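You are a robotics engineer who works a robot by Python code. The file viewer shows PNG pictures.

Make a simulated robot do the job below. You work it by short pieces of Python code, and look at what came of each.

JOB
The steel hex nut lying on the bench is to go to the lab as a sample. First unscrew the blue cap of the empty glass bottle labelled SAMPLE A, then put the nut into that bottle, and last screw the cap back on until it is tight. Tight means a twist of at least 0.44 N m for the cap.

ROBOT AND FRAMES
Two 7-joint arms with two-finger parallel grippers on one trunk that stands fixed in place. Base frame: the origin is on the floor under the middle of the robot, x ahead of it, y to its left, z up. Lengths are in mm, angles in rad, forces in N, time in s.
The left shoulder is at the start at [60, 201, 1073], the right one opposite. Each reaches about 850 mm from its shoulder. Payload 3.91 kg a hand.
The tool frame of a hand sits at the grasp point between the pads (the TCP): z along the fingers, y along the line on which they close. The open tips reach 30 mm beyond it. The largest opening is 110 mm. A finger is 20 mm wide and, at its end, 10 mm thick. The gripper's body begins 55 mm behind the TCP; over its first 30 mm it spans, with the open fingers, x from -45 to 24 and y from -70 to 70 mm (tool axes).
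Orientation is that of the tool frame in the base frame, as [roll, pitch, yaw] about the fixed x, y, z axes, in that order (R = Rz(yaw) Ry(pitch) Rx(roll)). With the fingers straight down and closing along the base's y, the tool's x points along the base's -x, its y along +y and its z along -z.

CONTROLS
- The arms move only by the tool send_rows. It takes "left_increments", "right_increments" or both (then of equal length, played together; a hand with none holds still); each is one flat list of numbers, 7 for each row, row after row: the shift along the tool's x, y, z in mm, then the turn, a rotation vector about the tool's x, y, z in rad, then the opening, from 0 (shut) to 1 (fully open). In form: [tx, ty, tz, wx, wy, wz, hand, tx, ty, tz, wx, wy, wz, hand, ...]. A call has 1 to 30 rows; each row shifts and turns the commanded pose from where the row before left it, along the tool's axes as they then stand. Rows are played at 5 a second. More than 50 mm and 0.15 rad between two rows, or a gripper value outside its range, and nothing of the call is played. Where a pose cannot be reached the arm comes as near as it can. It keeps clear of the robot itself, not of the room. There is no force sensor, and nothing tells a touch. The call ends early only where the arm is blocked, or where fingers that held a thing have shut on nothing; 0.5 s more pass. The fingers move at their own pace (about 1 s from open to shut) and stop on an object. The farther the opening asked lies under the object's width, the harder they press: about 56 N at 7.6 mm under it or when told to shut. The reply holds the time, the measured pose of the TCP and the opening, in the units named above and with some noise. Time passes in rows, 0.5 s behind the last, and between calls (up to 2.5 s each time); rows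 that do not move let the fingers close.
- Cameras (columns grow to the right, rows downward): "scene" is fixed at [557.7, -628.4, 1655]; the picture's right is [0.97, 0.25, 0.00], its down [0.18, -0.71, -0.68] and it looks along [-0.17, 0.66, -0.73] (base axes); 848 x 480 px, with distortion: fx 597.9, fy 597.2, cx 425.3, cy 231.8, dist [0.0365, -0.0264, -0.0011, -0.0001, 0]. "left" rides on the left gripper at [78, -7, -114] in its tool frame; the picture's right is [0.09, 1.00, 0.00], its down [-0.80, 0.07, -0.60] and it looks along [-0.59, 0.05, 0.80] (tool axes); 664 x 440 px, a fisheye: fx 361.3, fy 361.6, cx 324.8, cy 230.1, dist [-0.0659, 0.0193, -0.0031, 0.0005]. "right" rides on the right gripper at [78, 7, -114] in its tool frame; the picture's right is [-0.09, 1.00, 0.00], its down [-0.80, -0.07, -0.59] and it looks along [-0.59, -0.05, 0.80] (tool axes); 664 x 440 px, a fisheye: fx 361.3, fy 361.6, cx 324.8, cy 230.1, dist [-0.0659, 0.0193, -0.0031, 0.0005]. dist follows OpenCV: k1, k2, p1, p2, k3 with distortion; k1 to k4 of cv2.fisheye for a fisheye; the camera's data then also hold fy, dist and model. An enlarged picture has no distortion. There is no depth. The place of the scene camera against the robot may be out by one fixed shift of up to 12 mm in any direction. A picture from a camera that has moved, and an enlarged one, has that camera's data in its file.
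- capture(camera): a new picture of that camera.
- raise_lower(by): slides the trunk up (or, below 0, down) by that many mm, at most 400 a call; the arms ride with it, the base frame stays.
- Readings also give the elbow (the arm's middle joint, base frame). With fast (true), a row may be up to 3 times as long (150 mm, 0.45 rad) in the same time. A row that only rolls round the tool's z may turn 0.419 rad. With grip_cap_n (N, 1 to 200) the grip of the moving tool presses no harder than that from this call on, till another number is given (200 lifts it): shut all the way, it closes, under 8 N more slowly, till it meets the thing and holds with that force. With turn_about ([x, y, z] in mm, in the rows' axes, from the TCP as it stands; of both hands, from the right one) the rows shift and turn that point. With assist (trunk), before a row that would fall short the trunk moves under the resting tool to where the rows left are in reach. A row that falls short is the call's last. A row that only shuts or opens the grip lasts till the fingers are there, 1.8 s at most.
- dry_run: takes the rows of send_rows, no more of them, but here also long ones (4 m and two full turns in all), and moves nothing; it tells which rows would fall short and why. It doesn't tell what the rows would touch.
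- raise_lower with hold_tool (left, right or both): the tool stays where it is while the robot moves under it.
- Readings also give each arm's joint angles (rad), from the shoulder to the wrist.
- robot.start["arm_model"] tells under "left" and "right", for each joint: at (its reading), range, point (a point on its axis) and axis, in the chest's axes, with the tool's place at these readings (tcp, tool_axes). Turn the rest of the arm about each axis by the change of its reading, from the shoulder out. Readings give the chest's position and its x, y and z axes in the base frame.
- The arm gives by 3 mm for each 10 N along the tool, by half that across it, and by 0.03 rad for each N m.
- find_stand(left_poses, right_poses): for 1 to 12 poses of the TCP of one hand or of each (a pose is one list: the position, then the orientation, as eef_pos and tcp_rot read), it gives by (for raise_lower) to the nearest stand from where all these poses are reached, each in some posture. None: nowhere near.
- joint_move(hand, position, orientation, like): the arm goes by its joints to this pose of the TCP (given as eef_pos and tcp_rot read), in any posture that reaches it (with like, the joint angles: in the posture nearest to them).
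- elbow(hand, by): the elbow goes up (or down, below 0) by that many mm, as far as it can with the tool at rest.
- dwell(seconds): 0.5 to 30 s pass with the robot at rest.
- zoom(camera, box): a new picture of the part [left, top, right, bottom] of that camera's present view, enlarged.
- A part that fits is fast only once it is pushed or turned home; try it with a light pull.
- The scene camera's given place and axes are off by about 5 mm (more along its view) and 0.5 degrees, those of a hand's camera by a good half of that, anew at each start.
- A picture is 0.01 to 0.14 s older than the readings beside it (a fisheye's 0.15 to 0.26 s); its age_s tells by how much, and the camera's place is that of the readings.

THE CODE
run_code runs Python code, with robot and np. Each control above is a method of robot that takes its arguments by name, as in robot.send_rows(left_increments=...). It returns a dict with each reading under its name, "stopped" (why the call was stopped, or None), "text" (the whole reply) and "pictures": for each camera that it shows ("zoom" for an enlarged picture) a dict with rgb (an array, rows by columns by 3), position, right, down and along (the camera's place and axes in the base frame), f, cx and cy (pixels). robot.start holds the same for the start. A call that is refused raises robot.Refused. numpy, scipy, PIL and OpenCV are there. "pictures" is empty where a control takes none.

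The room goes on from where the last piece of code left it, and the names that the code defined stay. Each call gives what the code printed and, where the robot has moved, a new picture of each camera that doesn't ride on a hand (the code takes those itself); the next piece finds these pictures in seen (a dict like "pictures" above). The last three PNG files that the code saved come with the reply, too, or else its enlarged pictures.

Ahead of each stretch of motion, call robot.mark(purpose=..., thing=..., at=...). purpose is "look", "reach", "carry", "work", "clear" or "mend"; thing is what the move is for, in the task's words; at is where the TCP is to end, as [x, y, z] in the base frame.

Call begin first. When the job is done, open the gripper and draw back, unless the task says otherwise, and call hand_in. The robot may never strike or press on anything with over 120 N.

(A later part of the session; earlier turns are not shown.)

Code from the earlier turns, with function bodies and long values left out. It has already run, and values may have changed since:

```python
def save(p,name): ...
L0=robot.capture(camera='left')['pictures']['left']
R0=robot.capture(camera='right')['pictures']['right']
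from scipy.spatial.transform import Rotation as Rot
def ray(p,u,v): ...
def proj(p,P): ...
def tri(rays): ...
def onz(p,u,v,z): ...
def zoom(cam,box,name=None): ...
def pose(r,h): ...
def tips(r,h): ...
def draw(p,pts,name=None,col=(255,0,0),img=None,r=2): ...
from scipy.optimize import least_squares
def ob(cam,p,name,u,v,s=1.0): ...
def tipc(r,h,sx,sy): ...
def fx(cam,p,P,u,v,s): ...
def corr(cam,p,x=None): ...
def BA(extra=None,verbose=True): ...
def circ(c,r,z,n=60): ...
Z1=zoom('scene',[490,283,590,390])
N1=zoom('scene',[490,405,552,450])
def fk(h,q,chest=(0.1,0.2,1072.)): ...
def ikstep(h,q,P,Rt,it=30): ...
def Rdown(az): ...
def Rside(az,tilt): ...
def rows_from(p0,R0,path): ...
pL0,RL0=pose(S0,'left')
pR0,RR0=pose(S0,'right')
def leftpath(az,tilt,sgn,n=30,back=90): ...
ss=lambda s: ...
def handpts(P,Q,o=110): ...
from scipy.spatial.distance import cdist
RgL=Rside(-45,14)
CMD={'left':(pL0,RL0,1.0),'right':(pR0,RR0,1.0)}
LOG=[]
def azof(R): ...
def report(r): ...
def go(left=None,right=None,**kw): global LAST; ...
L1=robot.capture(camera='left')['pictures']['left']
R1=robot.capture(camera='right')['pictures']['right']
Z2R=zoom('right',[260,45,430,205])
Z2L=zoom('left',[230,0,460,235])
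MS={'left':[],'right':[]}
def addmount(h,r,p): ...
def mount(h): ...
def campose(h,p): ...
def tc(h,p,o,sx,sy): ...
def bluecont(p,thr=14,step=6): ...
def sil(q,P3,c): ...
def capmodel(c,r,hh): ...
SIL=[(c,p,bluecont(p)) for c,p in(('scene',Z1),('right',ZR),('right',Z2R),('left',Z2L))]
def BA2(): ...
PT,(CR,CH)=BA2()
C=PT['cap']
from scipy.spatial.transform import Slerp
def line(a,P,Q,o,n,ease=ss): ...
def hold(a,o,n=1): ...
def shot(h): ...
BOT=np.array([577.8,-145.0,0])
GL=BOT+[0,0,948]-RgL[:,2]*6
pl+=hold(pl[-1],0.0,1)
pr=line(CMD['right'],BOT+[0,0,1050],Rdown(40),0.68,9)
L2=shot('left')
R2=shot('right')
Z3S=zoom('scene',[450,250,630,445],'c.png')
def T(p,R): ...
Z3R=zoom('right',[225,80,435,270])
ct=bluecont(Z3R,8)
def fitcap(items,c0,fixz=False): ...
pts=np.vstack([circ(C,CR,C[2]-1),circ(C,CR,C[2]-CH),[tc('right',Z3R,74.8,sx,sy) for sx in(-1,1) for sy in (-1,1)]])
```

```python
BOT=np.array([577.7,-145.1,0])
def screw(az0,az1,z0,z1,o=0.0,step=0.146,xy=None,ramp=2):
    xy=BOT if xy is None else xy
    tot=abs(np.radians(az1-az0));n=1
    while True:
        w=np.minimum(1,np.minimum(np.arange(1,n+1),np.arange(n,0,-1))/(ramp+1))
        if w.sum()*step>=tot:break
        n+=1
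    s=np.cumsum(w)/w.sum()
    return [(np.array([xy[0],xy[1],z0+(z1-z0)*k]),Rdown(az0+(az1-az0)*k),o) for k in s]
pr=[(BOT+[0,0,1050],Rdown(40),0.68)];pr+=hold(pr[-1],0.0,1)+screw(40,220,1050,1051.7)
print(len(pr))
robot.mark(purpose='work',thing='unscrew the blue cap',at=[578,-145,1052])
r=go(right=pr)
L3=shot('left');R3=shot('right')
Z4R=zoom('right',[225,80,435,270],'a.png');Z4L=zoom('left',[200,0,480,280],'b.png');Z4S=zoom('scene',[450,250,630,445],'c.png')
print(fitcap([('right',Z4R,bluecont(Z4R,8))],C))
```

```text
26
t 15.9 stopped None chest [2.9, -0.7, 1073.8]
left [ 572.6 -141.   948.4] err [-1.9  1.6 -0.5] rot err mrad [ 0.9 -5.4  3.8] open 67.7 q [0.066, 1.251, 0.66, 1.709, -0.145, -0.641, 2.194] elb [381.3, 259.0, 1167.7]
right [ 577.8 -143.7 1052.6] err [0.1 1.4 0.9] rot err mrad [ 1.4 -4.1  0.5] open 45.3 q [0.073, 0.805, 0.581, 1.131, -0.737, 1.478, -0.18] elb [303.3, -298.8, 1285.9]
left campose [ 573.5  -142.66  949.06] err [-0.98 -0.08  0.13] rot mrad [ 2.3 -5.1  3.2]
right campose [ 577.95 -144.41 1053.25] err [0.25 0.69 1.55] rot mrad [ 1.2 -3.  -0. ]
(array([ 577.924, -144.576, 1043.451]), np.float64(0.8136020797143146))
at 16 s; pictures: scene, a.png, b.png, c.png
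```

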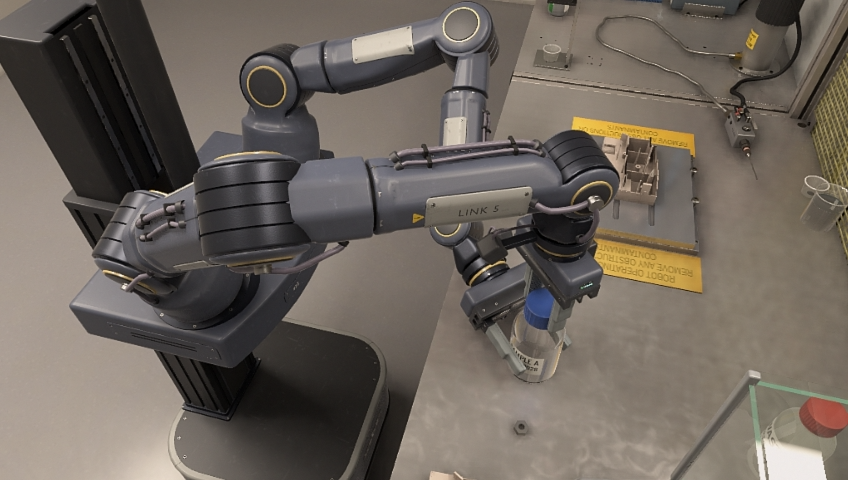

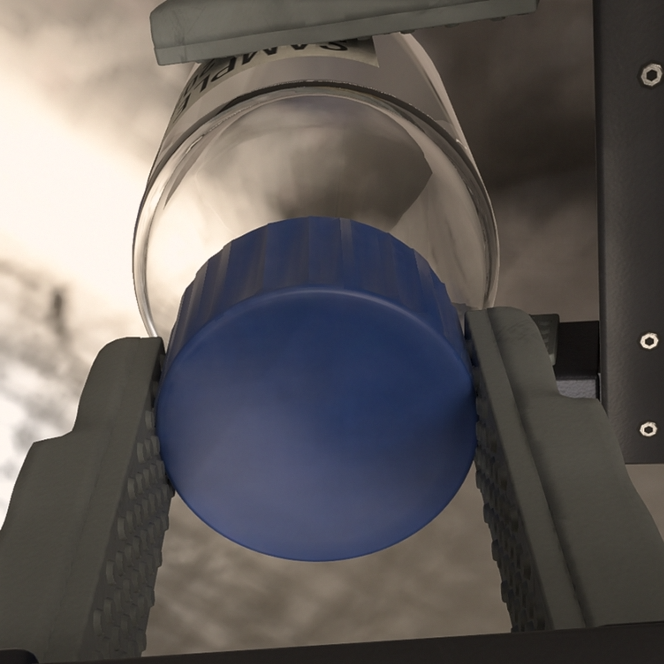

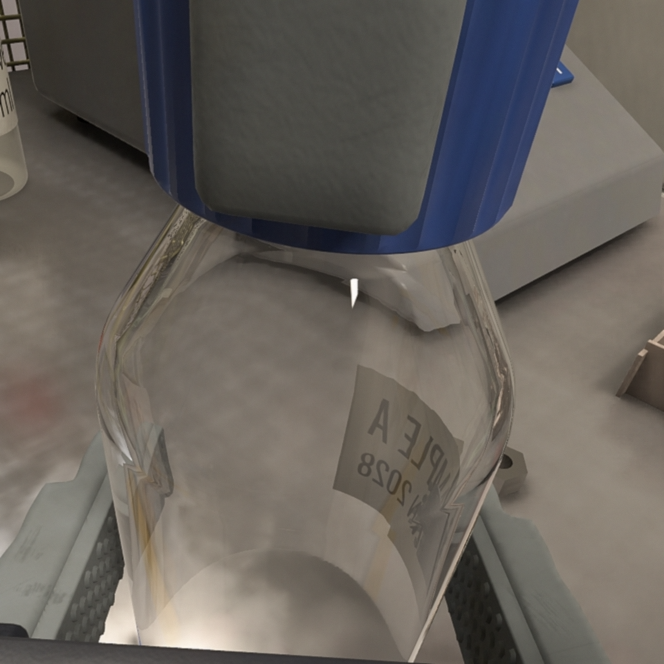

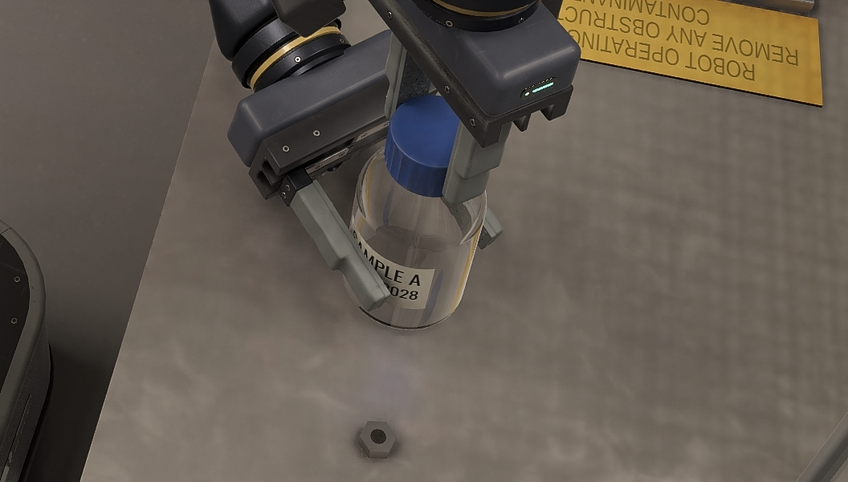

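```python
pr=screw(220,378,1052.3,1054.6)
pr+=[(BOT+[0,0,z],Rdown(378),0.0) for z in (1056.5,1059)]
robot.mark(purpose='work',thing='unscrew the blue cap',at=[578,-145,1059])
r=go(right=pr)
L4=shot('left');R4=shot('right')
Z5R=zoom('right',[225,80,435,270],'a.png');Z5L=zoom('left',[200,0,480,280],'b.png');Z5S=zoom('scene',[450,250,630,445],'c.png')
print(fitcap([('right',Z5R,bluecont(Z5R,8))],C))
```

```text
t 20.9 stopped None chest [3.1, -0.8, 1073.6]
left [ 573.8 -142.2  950.7] err [-0.7  0.4  1.8] rot err mrad [3.3 0.7 5.1] open 67.7 q [0.063, 1.241, 0.658, 1.709, -0.129, -0.632, 2.192] elb [377.4, 256.9, 1167.8]
right [ 576.1 -145.4 1057.5] err [-1.6 -0.3 -1.5] rot err mrad [-1.5  2.7  0.8] open 45.3 q [0.23, 0.929, 0.984, 1.117, -1.025, 1.644, -2.822] elb [322.6, -333.4, 1244.1]
left campose [ 574.07 -141.75  951.24] err [-0.41  0.83  2.32] rot mrad [3.7 2.6 3.4]
right campose [ 579.42 -144.71 1058.32] err [ 1.72  0.39 -0.68] rot mrad [-3.9  1.7  3.5]
(array([ 579.918, -144.572, 1048.751]), np.float64(0.7807244247919414))
at 21 s; pictures: scene, a.png, b.png, c.png
```

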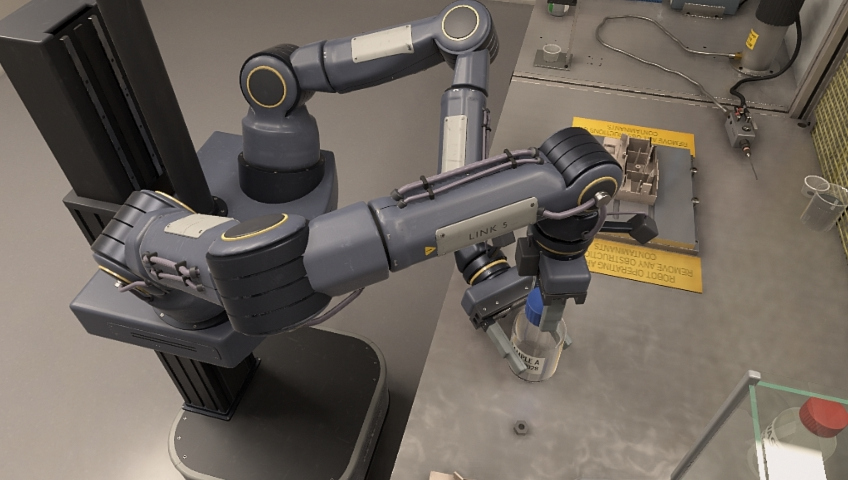

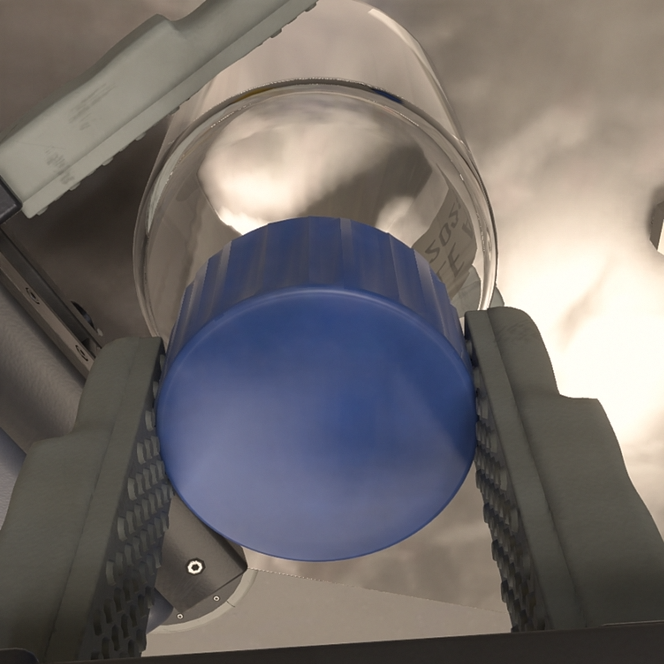

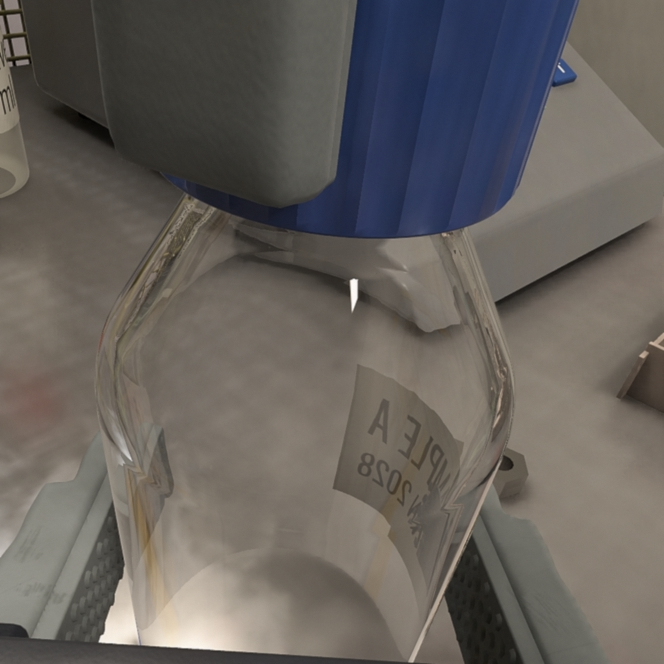

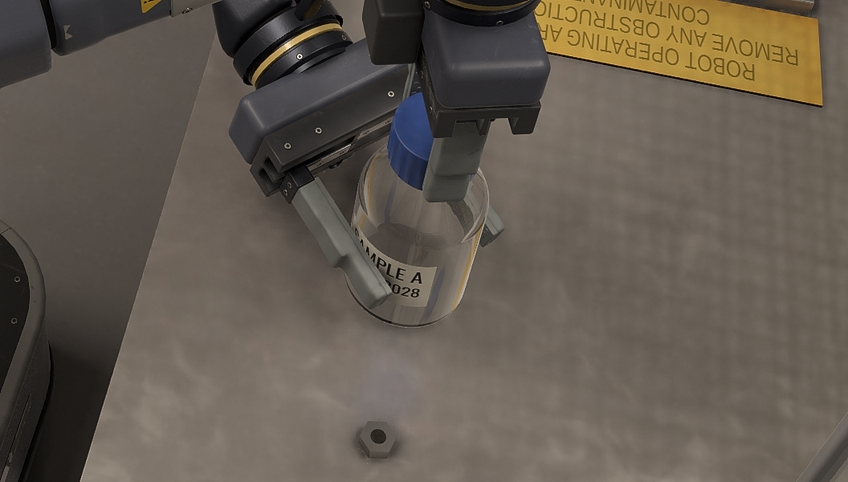

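```python
pr=[(BOT+[0,0,1054.6],Rdown(378),0.0)];pr+=hold(pr[-1],0.6,1)+screw(378,130,1054.6,1054.6,0.6,step=0.38)
print(len(pr))
robot.mark(purpose='work',thing='wind the wrist back for a new grip on the blue cap',at=[578,-145,1055])
r=go(right=pr)
pr=hold(CMD['right'],0.0,1)+screw(130,255,1054.6,1058.3)
robot.mark(purpose='work',thing='unscrew the blue cap',at=[578,-145,1058])
r=go(right=pr)
L5=shot('left');R5=shot('right')
Z6R=zoom('right',[225,80,435,270],'a.png');Z6L=zoom('left',[200,0,480,280],'b.png');Z6S=zoom('scene',[450,250,630,445],'c.png')
print(fitcap([('right',Z6R,bluecont(Z6R,8))],C))
def capbottom(p):
    m=(p['rgb'][...,2].astype(int)-p['rgb'][...,0])>12
    return [int(np.nonzero(m[:330,u])[0].max()) if m[:330,u].any() else None for u in(200,250,300,350,400,450,500)]
for p in(Z4L,Z5L,Z6L):print(capbottom(p))
```

```text
16
t 25.0 stopped None chest [3.3, -0.9, 1072.9]
left [ 573.3 -141.3  949.4] err [-1.2  1.3  0.5] rot err mrad [ 3.6 -1.1  3.9] open 67.7 q [0.066, 1.244, 0.658, 1.709, -0.134, -0.634, 2.192] elb [378.7, 255.4, 1166.3]
right [ 578.9 -146.9 1054.7] err [ 1.2 -1.8  0.1] rot err mrad [-1.8  0.6 -4.9] open 65.7 q [-0.059, 0.764, 0.318, 1.117, -0.559, 1.426, 1.302] elb [294.6, -272.1, 1307.6]
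t 29.7 stopped None chest [3.2, -0.9, 1073.3]
left [ 573.4 -141.5  949.4] err [-1.1  1.1  0.5] rot err mrad [6.1 0.6 1.9] open 67.9 q [0.065, 1.246, 0.658, 1.707, -0.136, -0.634, 2.192] elb [378.7, 255.4, 1166.3]
right [ 578.8 -144.6 1057.1] err [ 1.1  0.5 -1.2] rot err mrad [ 1.2  4.4 -7.4] open 45.5 q [0.112, 0.831, 0.681, 1.11, -0.799, 1.531, -0.761] elb [306.2, -308.6, 1277.5]
left campose [ 574.26 -141.35  948.55] err [-0.22  1.23 -0.37] rot mrad [4.  0.  3.2]
right campose [ 577.93 -143.75 1058.09] err [ 0.23  1.35 -0.21] rot mrad [ 2.1  4.1 -5. ]
(array([ 577.617, -143.687, 1048.339]), np.float64(0.6948028480179929))
[214, 234, 245, 252, 252, 244, 219]
[None, 215, 230, 236, 236, 230, 208]
[168, 190, 202, 208, 209, 204, 189]
at 30 s; pictures: scene, a.png, b.png, c.png
```

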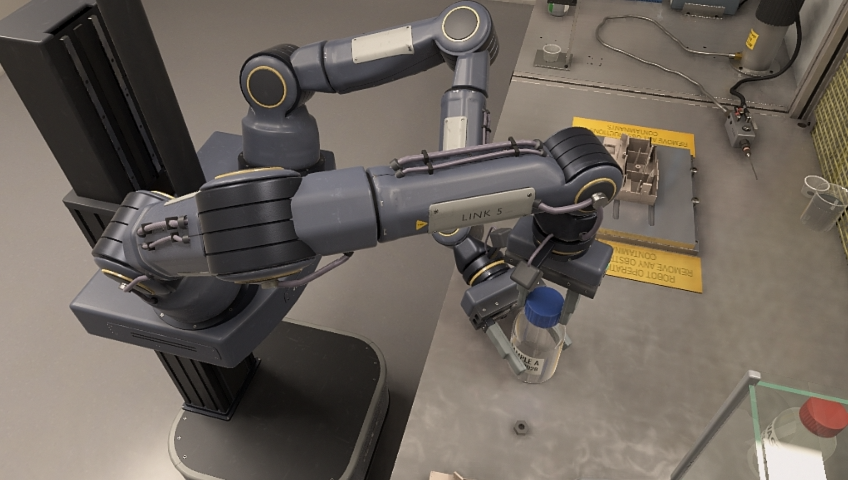

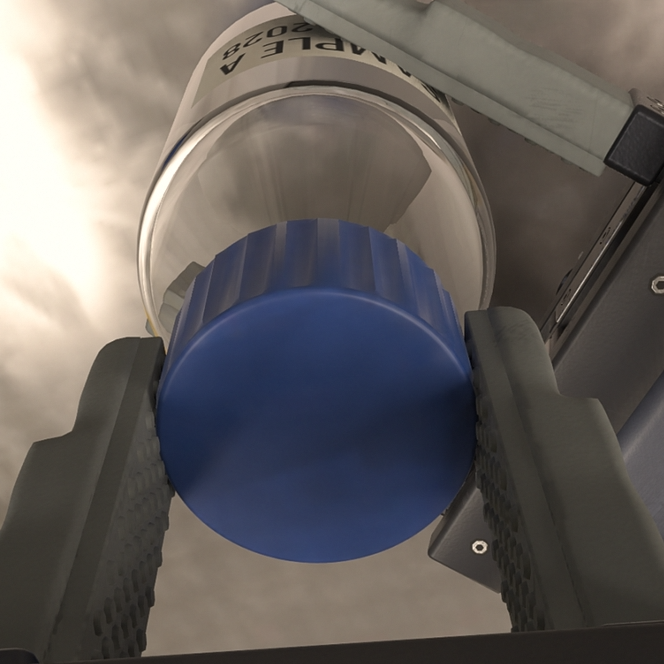

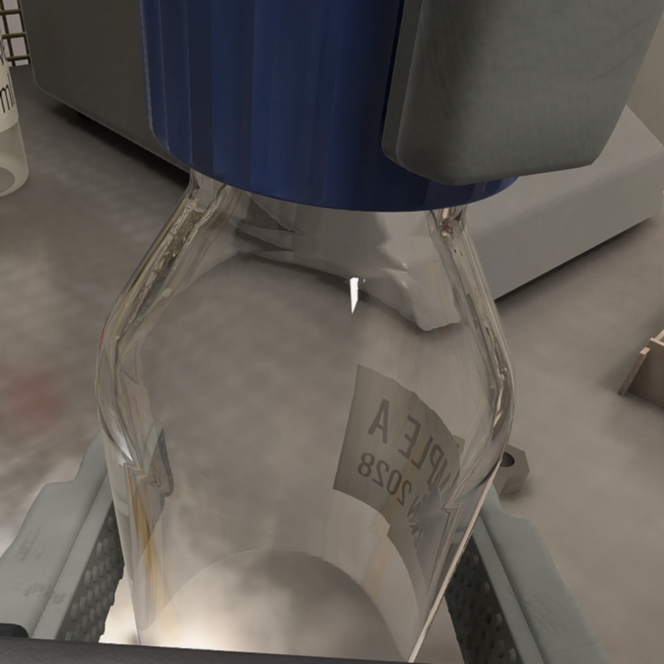

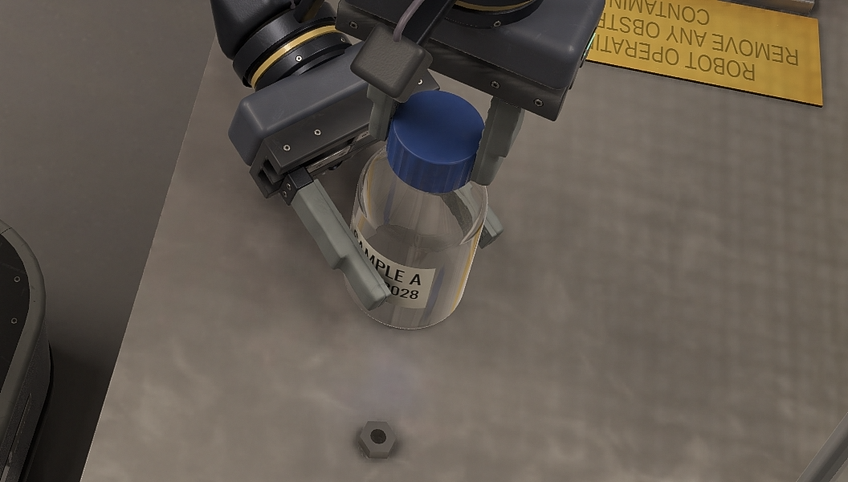

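```python
from scipy.interpolate import BSpline
def curve(a,ctrl,Q,o,n,rs=(0,1),ease=ss):
    c=np.array([a[0]]+[np.array(x,float) for x in ctrl]);k=min(2,len(c)-1)
    t=np.r_[[0]*k,np.linspace(0,1,len(c)-k+1),[1]*k];pts=BSpline(t,c,k)(np.linspace(0,1,600))
    L=np.r_[0,np.cumsum(np.linalg.norm(np.diff(pts,axis=0),axis=1))];L/=L[-1]
    sl=Slerp([0,1],Rot.from_matrix([a[1],Q]));out=[]
    for s in np.linspace(0,1,n+1)[1:]:
        w=ease(s);P=np.array([np.interp(w,L,pts[:,i]) for i in range(3)])
        out.append((P,sl(float(ss((s-rs[0])/(rs[1]-rs[0])))).as_matrix(),o(s) if callable(o) else o))
    return out
q=corr('scene',N1);hx=np.array([onz(q,u,v,908) for u,v in((385,164),(464,167),(510,235),(476,299),(394,295),(349,229))])
cn=hx.mean(0);ang=np.degrees(np.arctan2(*(hx-cn)[:,1::-1].T))%60;print(cn,ang,np.linalg.norm(hx-cn,axis=1))
AZN=240+ang.mean();SPOT=np.array([497,-266,0.])
robot.mark(purpose='carry',thing='the blue cap, off the bottle and onto the bench',at=[497,-266,935])
r=go(right=line(CMD['right'],BOT+[0,0,1084],Rdown(255),0.0,4))
if r['left_eef_pos'][2]<952.5 and r['right_eef_pos'][2]>1081 and 44<r['right_opening']<47:
    pr=curve(CMD['right'],[BOT+[-3,-15,1092],[535,-250,1080],SPOT+[0,0,1020],SPOT+[0,0,934.6]],Rdown(AZN),0.0,16)
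    HLp=handpts(*CMD['left'][:2],70)
    dm=[cdist(HLp,handpts(P,Q,47)).min().round() for P,Q,o in pr];print(np.array(dm))
    d=robot.dry_run(right_increments=rows_from(*CMD['right'][:2],pr));print(d['text'])
    if min(dm)>25 and 'every row' in d['text']: r=go(right=pr)
L6=shot('left');R6=shot('right');save(L6,'a.png');save(R6,'b.png')
Z7S=zoom('scene',[400,270,620,480],'c.png')
```

```text
[ 579.223 -249.755  908.   ] [12.516 13.214 12.069 13.341 12.334 13.319] [9.874 9.829 9.833 9.895 9.729 9.886]
t 31.4 stopped stopped in row 4 (right hand): the held thing left the tool; the commanded pose is now the measured one chest [3.2, -0.9, 1073.3]
left [ 573.4 -141.1  949.4] err [-1.1  1.5  0.5] rot err mrad [ 1.9 -2.1  6. ] open 67.9 q [0.068, 1.248, 0.66, 1.709, -0.14, -0.634, 2.194] elb [377.2, 259.0, 1163.7]
right [ 577.6 -144.  1085.2] err [-0.1  1.1  1.2] rot err mrad [-2.1 -0.  -6.4] open 0.0 q [0.08, 0.812, 0.681, 1.056, -0.791, 1.592, -0.777] elb [304.6, -299.6, 1287.4]
left campose [ 574.12 -140.82  949.13] err [-0.36  1.76  0.21] rot mrad [ 2.9 -1.5  4.3]
right campose [ 578.5  -143.77 1084.22] err [0.8  1.33 0.22] rot mrad [-5.1  0.4 -6.8]
at 31 s; pictures: scene, a.png, b.png, c.png
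```

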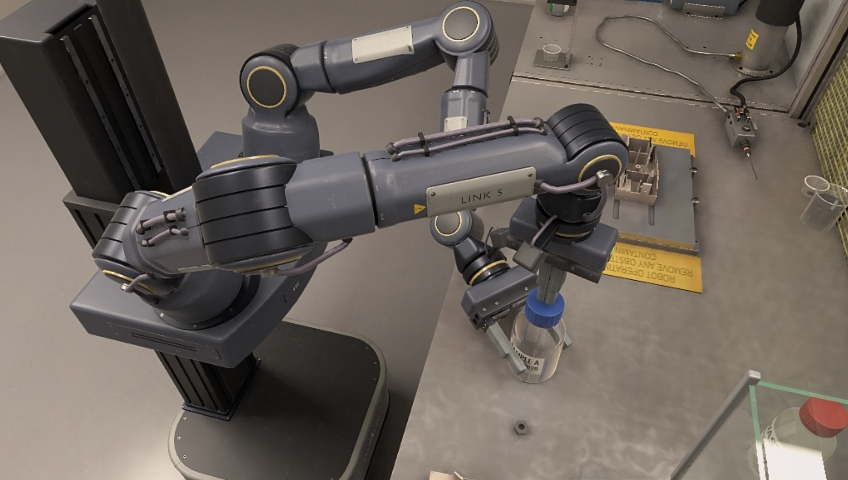

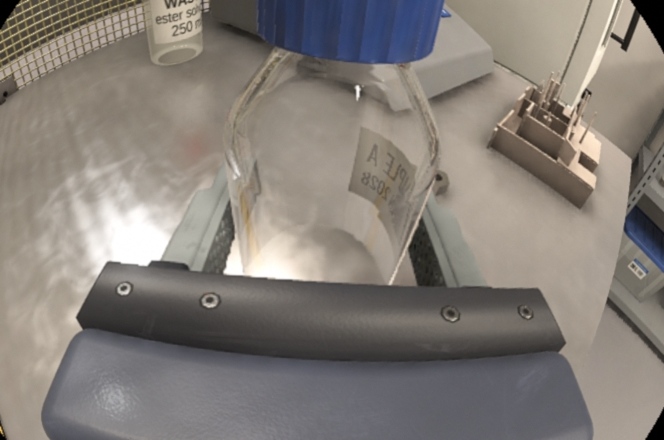

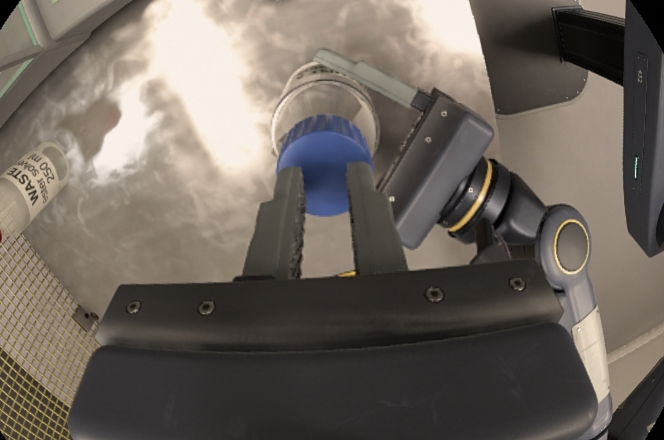

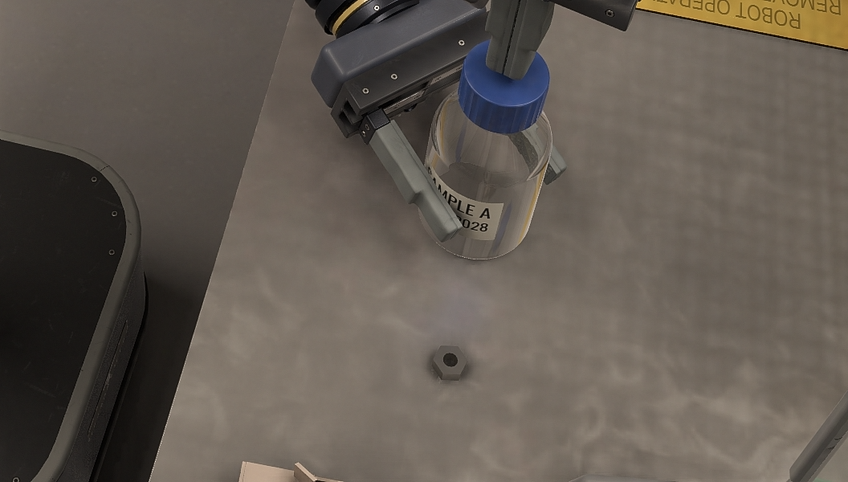

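```python
print(r['text'])
Z7L=zoom('left',[200,0,480,280],'b.png');Z7R=zoom('right',[225,50,435,240],'a.png');Z7S=zoom('scene',[490,283,590,390],'c.png')
for p in(Z4L,Z5L,Z6L,Z7L):print(capbottom(p))
def capedge(p,v1=330):
    m=(p['rgb'][...,2].astype(int)-p['rgb'][...,0])>12
    return m
for p in (Z4L,Z5L,Z6L,Z7L):
    ct=bluecont(p,10,3);c,e=fitcap([('left',p,ct)],[578,-144.5,1046]);t,R=campose('left',p);print(c,e,RgL@(R.T@(c-t))+GL)
print(fitcap([('right',Z7R,bluecont(Z7R,8))],[578,-144.5,1047]))
```

```text
clock: 31.4
left_eef_pos: [573.4, -141.1, 949.4]
left_tcp_rot: [-3.12, -1.326, -0.8]
left_opening: 67.9
left_joint angles: [0.068, 1.248, 0.66, 1.709, -0.14, -0.634, 2.194]
left_elbow: [377.2, 259.0, 1163.7]
right_eef_pos: [577.6, -144.0, 1085.2]
right_tcp_rot: [-3.141, -0.002, -1.839]
right_opening: 0.0
right_joint angles: [0.08, 0.812, 0.681, 1.056, -0.791, 1.592, -0.777]
right_elbow: [304.6, -299.6, 1287.4]
right joints allow a turn about the tool's z of: [4.014, -2.269]
trunk travel left (down, up): [-517.0, 73.0]
chest position: [3.2, -0.9, 1073.3]
chest axes: [[1.0, 0.0, -0.0026], [0.0, 1.0, 0.0003], [0.0026, -0.0003, 1.0]]
stopped in row 4 (right hand): the held thing left the tool; the commanded pose is now the measured one
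[214, 234, 245, 252, 252, 244, 219]
[None, 215, 230, 236, 236, 230, 208]
[168, 190, 202, 208, 209, 204, 189]
[186, 207, 219, 225, 226, 220, 200]
[ 578.295 -145.726 1044.991] 9.692379263798657 [ 579.225 -143.488 1045.311]
[ 579.877 -145.657 1046.765] 1.572562353732792 [ 579.486 -144.216 1044.928]
[ 582.397 -147.591 1045.37 ] 3.9232930713206287 [ 581.971 -146.556 1046.262]
[ 579.881 -144.386 1045.664] 0.4489750394391905 [ 579.698 -143.989 1045.982]
(array([ 579.163, -142.624, 1046.75 ]), np.float64(3.2585953117069835))
at 31 s; pictures: b.png, a.png, c.png
```

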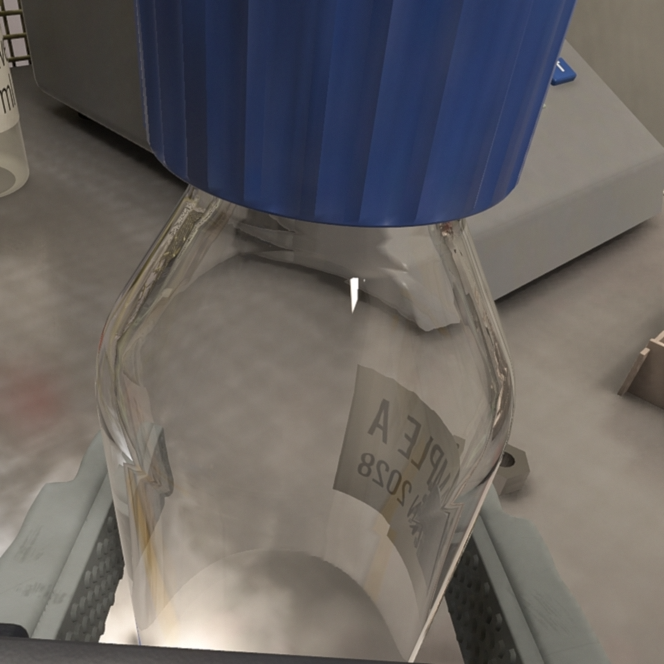

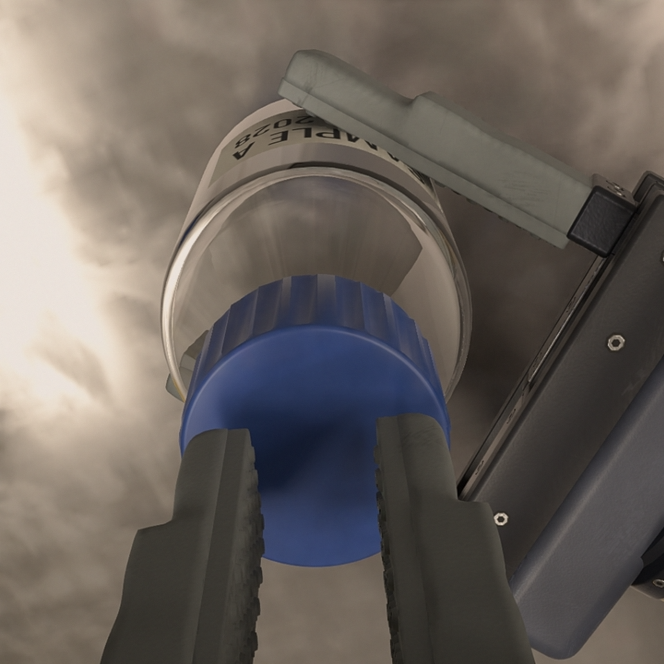

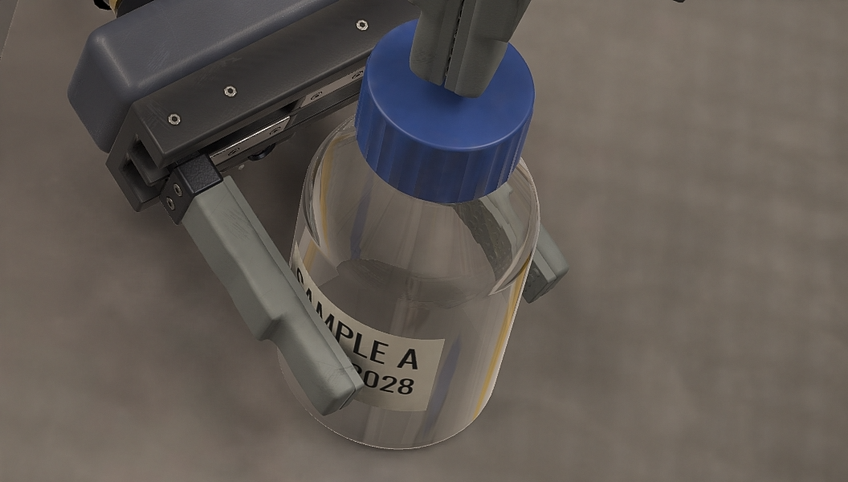

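```python
print(fitcap([('scene',Z7S,bluecont(Z7S))],[578,-144.5,1046.3],True))
def avgpose(h,r,p):
    a=pose(r,h);b=campose(h,p);return (a[0]+b[0])/2,Rot.from_matrix([a[1],b[1]]).mean().as_matrix()
CMD['right']=(*avgpose('right',r,R6),0.0)
BOT=np.array([577.8,-144.5,0])
robot.mark(purpose='mend',thing='grip the blue cap again after the fingers slid off',at=[578,-144,1055])
pr=hold(CMD['right'],0.6,1)+line(CMD['right'],BOT+[0,0,1055],Rdown(250),0.6,5)
r=go(right=pr)
p_=np.array(r['right_eef_pos'])
if np.linalg.norm(p_-CMD['right'][0])<3.5 and r['stopped'] is None:
    robot.mark(purpose='work',thing='unscrew the blue cap',at=[578,-144,1063])
    sc_=screw(250,376,0,1)
    pr=hold(CMD['right'],0.0,1)+[(np.array([P[0],P[1],1055.3+3.0*P[2]+4.7*max(0,(P[2]-0.62)/0.38)]),Q,o) for P,Q,o in sc_]
    r=go(right=pr)
L7=shot('left');R7=shot('right')
Z8R=zoom('right',[225,80,435,270],'a.png');Z8L=zoom('left',[200,0,480,280],'b.png');Z8S=zoom('scene',[490,283,590,390],'c.png')
for p in(Z6L,Z7L,Z8L):print(capbottom(p))
print(fitcap([('right',Z8R,bluecont(Z8R,8))],[578,-144.5,1053]))
```

```text
(array([ 578.009, -144.774, 1046.3  ]), np.float64(1.2313588866976204))
t 33.5 stopped None chest [3.3, -1.0, 1073.3]
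left [ 573.3 -141.2  949.4] err [-1.2  1.4  0.5] rot err mrad [ 1.9 -2.1  6. ] open 67.9 q [0.068, 1.248, 0.66, 1.709, -0.14, -0.635, 2.194] elb [377.2, 259.0, 1163.7]
right [ 577.3 -144.8 1055.3] err [-0.5 -0.3  0.3] rot err mrad [-1.7  1.2 -1.1] open 65.9 q [0.101, 0.827, 0.653, 1.115, -0.785, 1.515, -0.684] elb [308.2, -302.5, 1279.9]
t 38.1 stopped None chest [2.9, -0.8, 1073.3]
left [ 568.3 -144.7  949.1] err [-6.2 -2.1  0.2] rot err mrad [ 30.6 -27.7  -5.7] open 67.7 q [0.045, 1.237, 0.644, 1.723, -0.129, -0.656, 2.168] elb [377.5, 252.0, 1168.7]
right [ 580.5 -141.8 1063.2] err [2.7 2.7 0.2] rot err mrad [  8.  -18.5  -0.2] open 40.0 q [0.213, 0.918, 0.962, 1.101, -1.005, 1.625, -2.794] elb [324.0, -327.7, 1246.9]
left campose [ 567.   -145.73  950.11] err [-7.48 -3.16  1.19] rot mrad [ 29.2 -28.1  -5.6]
right campose [ 582.06 -141.18 1062.42] err [ 4.26  3.32 -0.58] rot mrad [  8.3 -17.4   0.2]
[168, 190, 202, 208, 209, 204, 189]
[186, 207, 219, 225, 226, 220, 200]
[132, 197, 213, 223, 228, 227, 217]
(array([ 562.244, -146.807, 1051.62 ]), np.float64(1.9594672151230768))
at 38 s; pictures: scene, a.png, b.png, c.png
```

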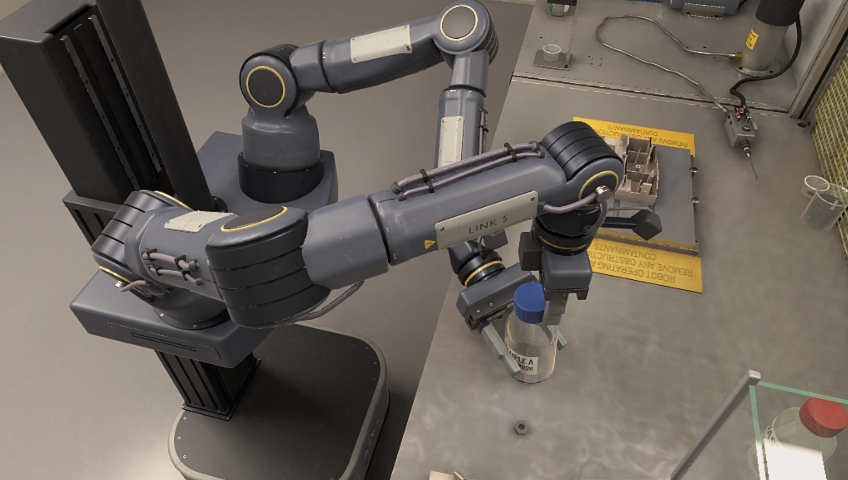

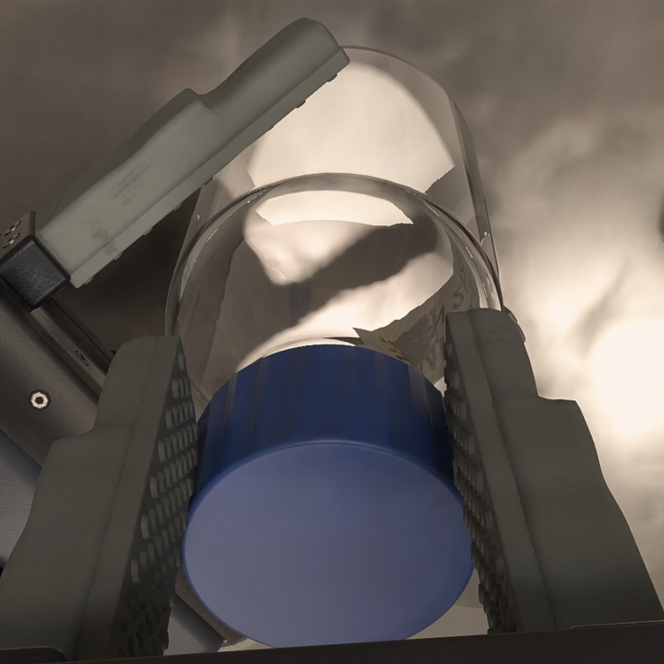

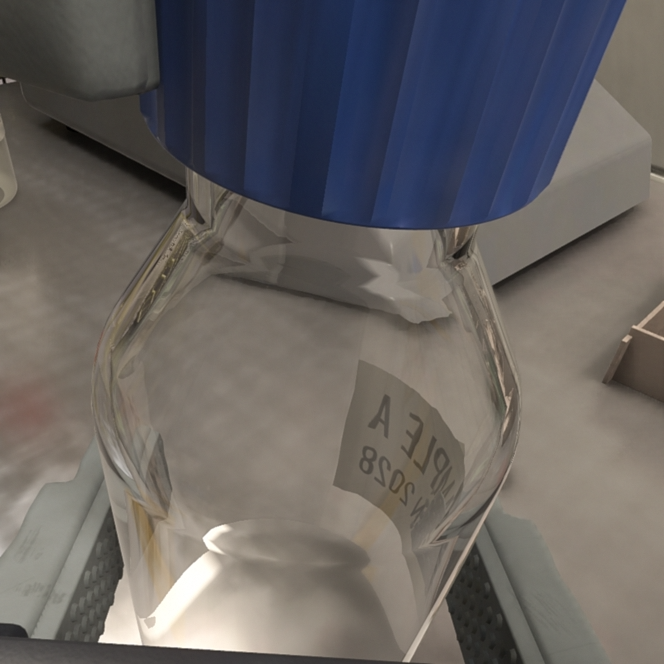

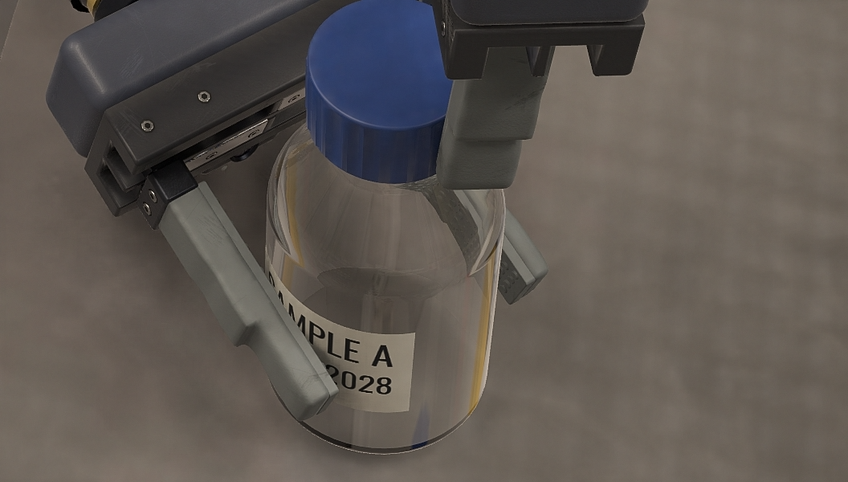

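```python
A1=zoom('left',[230,0,470,130],'a.png');A2=zoom('scene',[495,275,575,340],'b.png');A3=zoom('right',[245,110,425,285],'c.png')
for p in (A1,A2,A3):print({k:v for k,v in p.items() if k!='rgb'})
```

```text
{'position': array([ 504.7,  -79.1, 1053.9]), 'right': array([-0.695, -0.718,  0.042]), 'down': array([-0.573,  0.518, -0.635]), 'along': array([ 0.433, -0.466, -0.772]), 'f': 778.1, 'cx': 254.0, 'cy': 767.8, 'age_s': 0.228}
{'position': array([ 557.7, -628.4, 1655. ]), 'right': array([0.968, 0.249, 0.   ]), 'down': array([ 0.183, -0.709, -0.681]), 'along': array([-0.17 ,  0.66 , -0.732]), 'f': 4428.2, 'cx': -387.2, 'cy': -319.9, 'age_s': 0.048}
{'position': array([ 657.4, -127.1, 1177.8]), 'right': array([ 0.19 , -0.982, -0.005]), 'down': array([-0.799, -0.158,  0.581]), 'along': array([-0.571, -0.106, -0.814]), 'f': 1238.5, 'cx': 292.0, 'cy': 456.3, 'age_s': 0.183}
at 38 s; pictures: a.png, b.png, c.png
```

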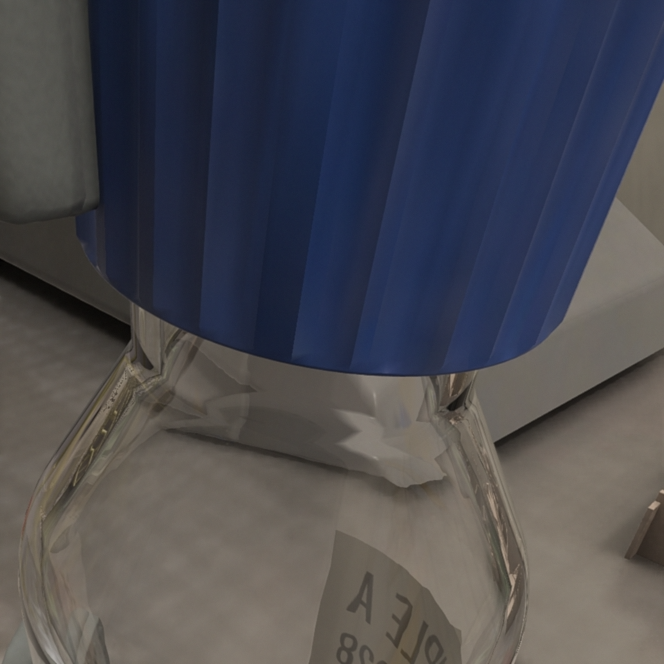

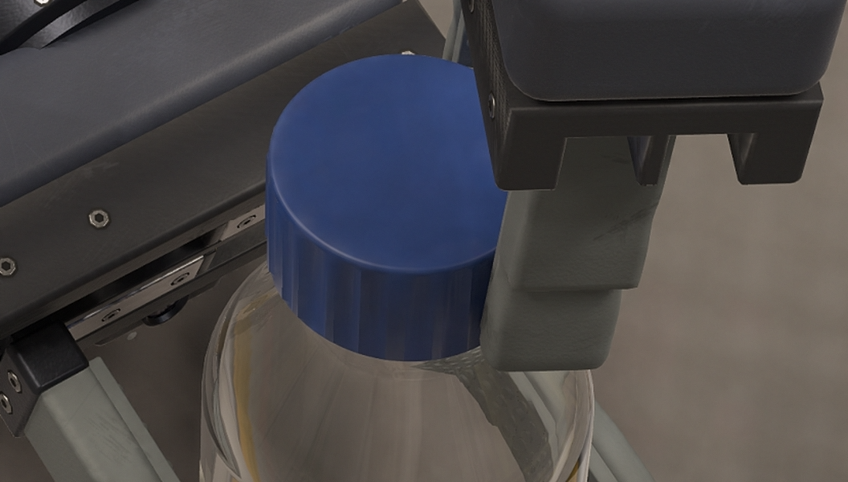

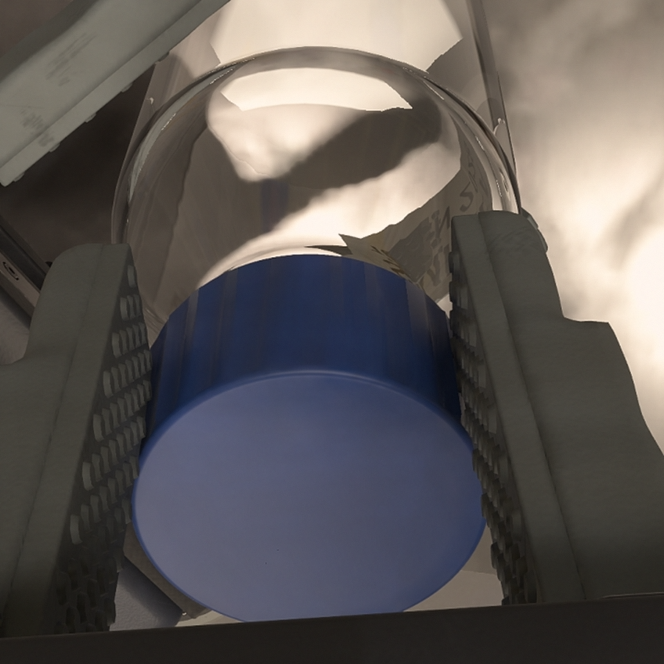

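```python
def place(pts,x): return Rot.from_rotvec([x[3],x[4],0]).apply(pts)+x[:3]
CAPM=capmodel(np.zeros(3),CR,CH)
BOTM=np.vstack([circ([0,0],33,0,90),circ([0,0],35,3,90),circ([0,0],35,85,90),circ([0,0],33,93,90),circ([0,0],19,118,90)])
def fit5(model,items,x0,prior=None):
    n=len(items)
    def f(x):
        r=[]
        for i,(cam,p,ct) in enumerate(items):
            q=corr(cam,p);q['position']=q['position']+x[5+3*i:8+3*i]
            r+=list(sil(q,place(model,x[:5]),np.array(ct,float))*np.linalg.norm(x[:3]-q['position'])/q['f']/0.25)
        r+=list(x[5:]/0.7)
        return np.array(r)
    s=least_squares(f,np.r_[x0,np.zeros(3*n)],loss='soft_l1',x_scale=[1,1,1,.02,.02]+[1]*(3*n))
    print(s.x[:5],'res',np.abs(s.fun).mean().round(2),s.x[5:].round(1));return s.x[:5]
xc=fit5(CAPM,[('left',A1,[(77,237),(105,281),(131,303),(200,338),(292,364),(400,376),(476,370),(540,345),(570,313),(620,186),(660,85)]),
 ('scene',A2,[(470,69),(400,54),(340,65),(290,103),(268,160),(267,250),(280,297),(330,342),(410,361),(478,347)]),
 ('right',A3,[(162,325),(200,288),(250,262),(305,254),(360,261),(420,287),(133,515),(150,570),(210,609),(420,603),(470,560)])],[562,-147,1052,0,-.15])
xb0=fit5(BOTM,[('left',Z7L,[(97,370),(105,450),(141,645),(514,400),(500,460),(412,658),(150,258),(490,290)]),
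 ('scene',Z7S,[(301,210),(290,265),(541,215),(530,265),(497,385),(400,448),(450,437),(350,442)]),
 ('right',Z7R,[(161,320),(471,315),(318,160),(255,113),(205,185)])],[578,-145,900,0,0])
xb=fit5(BOTM,[('left',Z8L,[(90,400),(103,490),(143,645),(521,420),(498,490),(410,658),(150,262),(495,315)]),
 ('scene',Z8S,[(266,210),(265,255),(507,215),(501,285),(487,390),(385,455),(440,441),(320,440)]),
 ('right',Z8R,[(165,330),(502,305),(335,172),(352,46),(420,68),(470,135),(490,245),(190,225)])],[575,-145,901,0,-.08])
P3=np.vstack([place(CAPM[::2],xc),place(BOTM[::2],xb)])
draw(corr('left',Z8L),P3,'a.png',r=.9);draw(corr('scene',Z8S),P3,'b.png',r=.9);draw(corr('right',Z8R),P3,'c.png',r=.9)
Rb=Rot.from_rotvec([xb[3],xb[4],0]);print('cap top in bottle',Rb.inv().apply(xc[:3]-xb[:3]),'cap rim centre',Rb.inv().apply(place(np.array([0,0,-25.]),xc)-xb[:3]))
```

```text
[ 561.917 -147.134 1052.713    0.021   -0.079] res 0.72 [-0.2 -0.1  1.6  0.7  0.3 -0.2 -0.3 -0.1 -0.5]
[ 580.196 -143.827  898.775   -0.001   -0.005] res 4.17 [-0.3  1.3  1.7  1.1  0.1 -0.2 -0.4 -4.  -0.7]
[ 575.711 -150.404  900.875   -0.038   -0.089] res 5.71 [-0.8  0.3  2.3 -0.1 -0.1 -0.7  1.3 -0.1 -0.2]
cap top in bottle [ -0.25   -2.513 152.477] cap rim centre [ -0.504  -1.047 127.521]
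at 38 s; pictures: a.png, b.png, c.png
```

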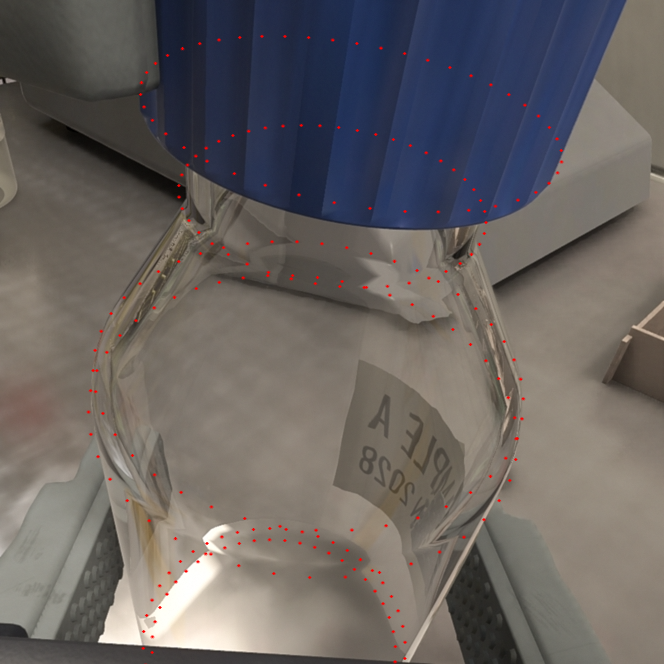

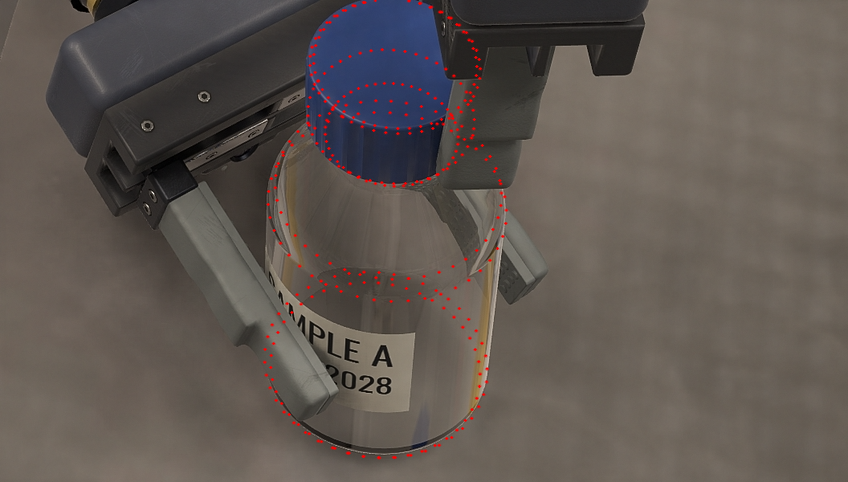

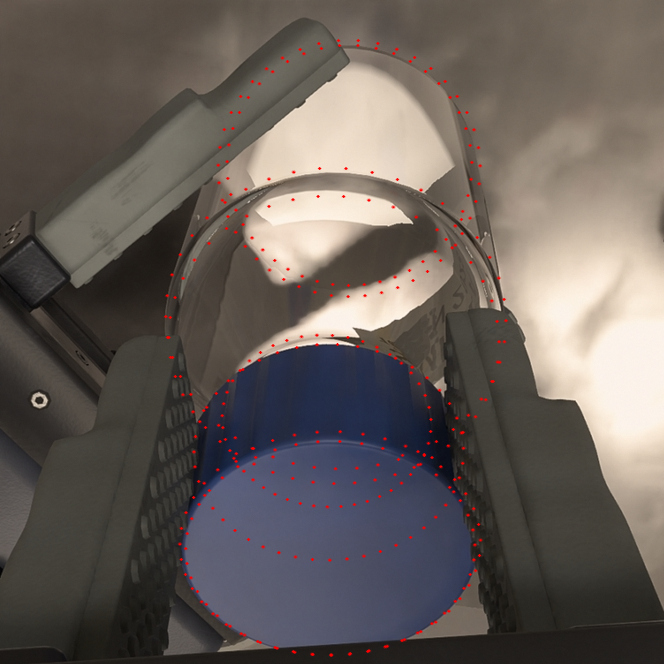

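```python
robot.mark(purpose='mend',thing='free the pinched blue cap so the bottle rights itself',at=[578,-144,1063])
r=go(right=hold(CMD['right'],0.62,1))
L8=shot('left');R8=shot('right')
Z9R=zoom('right',[225,80,435,270],'a.png');Z9L=zoom('left',[200,0,480,280],'b.png');Z9S=zoom('scene',[490,283,590,390],'c.png')
for p in(Z6L,Z7L,Z8L,Z9L):print(capbottom(p))
print(fitcap([('right',Z9R,bluecont(Z9R,8))],[578,-144.5,1050]))
```

```text
t 39.0 stopped None chest [2.9, -1.1, 1073.2]
left [ 572.7 -141.6  949.4] err [-1.8  1.   0.5] rot err mrad [6.9 4.1 0.1] open 67.7 q [0.063, 1.241, 0.658, 1.71, -0.127, -0.63, 2.192] elb [380.8, 260.3, 1167.5]
right [ 576.9 -146.5 1062.4] err [-0.9 -2.  -0.6] rot err mrad [-1.5 -0.4  0.7] open 67.9 q [0.216, 0.915, 0.96, 1.107, -1.004, 1.641, -2.798] elb [319.5, -326.1, 1247.6]
left campose [ 572.77 -140.8   950.86] err [-1.71  1.78  1.94] rot mrad [6.2 1.7 3.6]
right campose [ 577.77 -145.16 1063.47] err [-0.03 -0.66  0.47] rot mrad [-3.7 -2.2  0.3]
[168, 190, 202, 208, 209, 204, 189]
[186, 207, 219, 225, 226, 220, 200]
[132, 197, 213, 223, 228, 227, 217]
[229, 253, 267, 274, 274, 267, 247]
(array([ 570.956, -140.562, 1049.352]), np.float64(1.2053555465230779))
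at 39 s; pictures: scene, a.png, b.png, c.png
```

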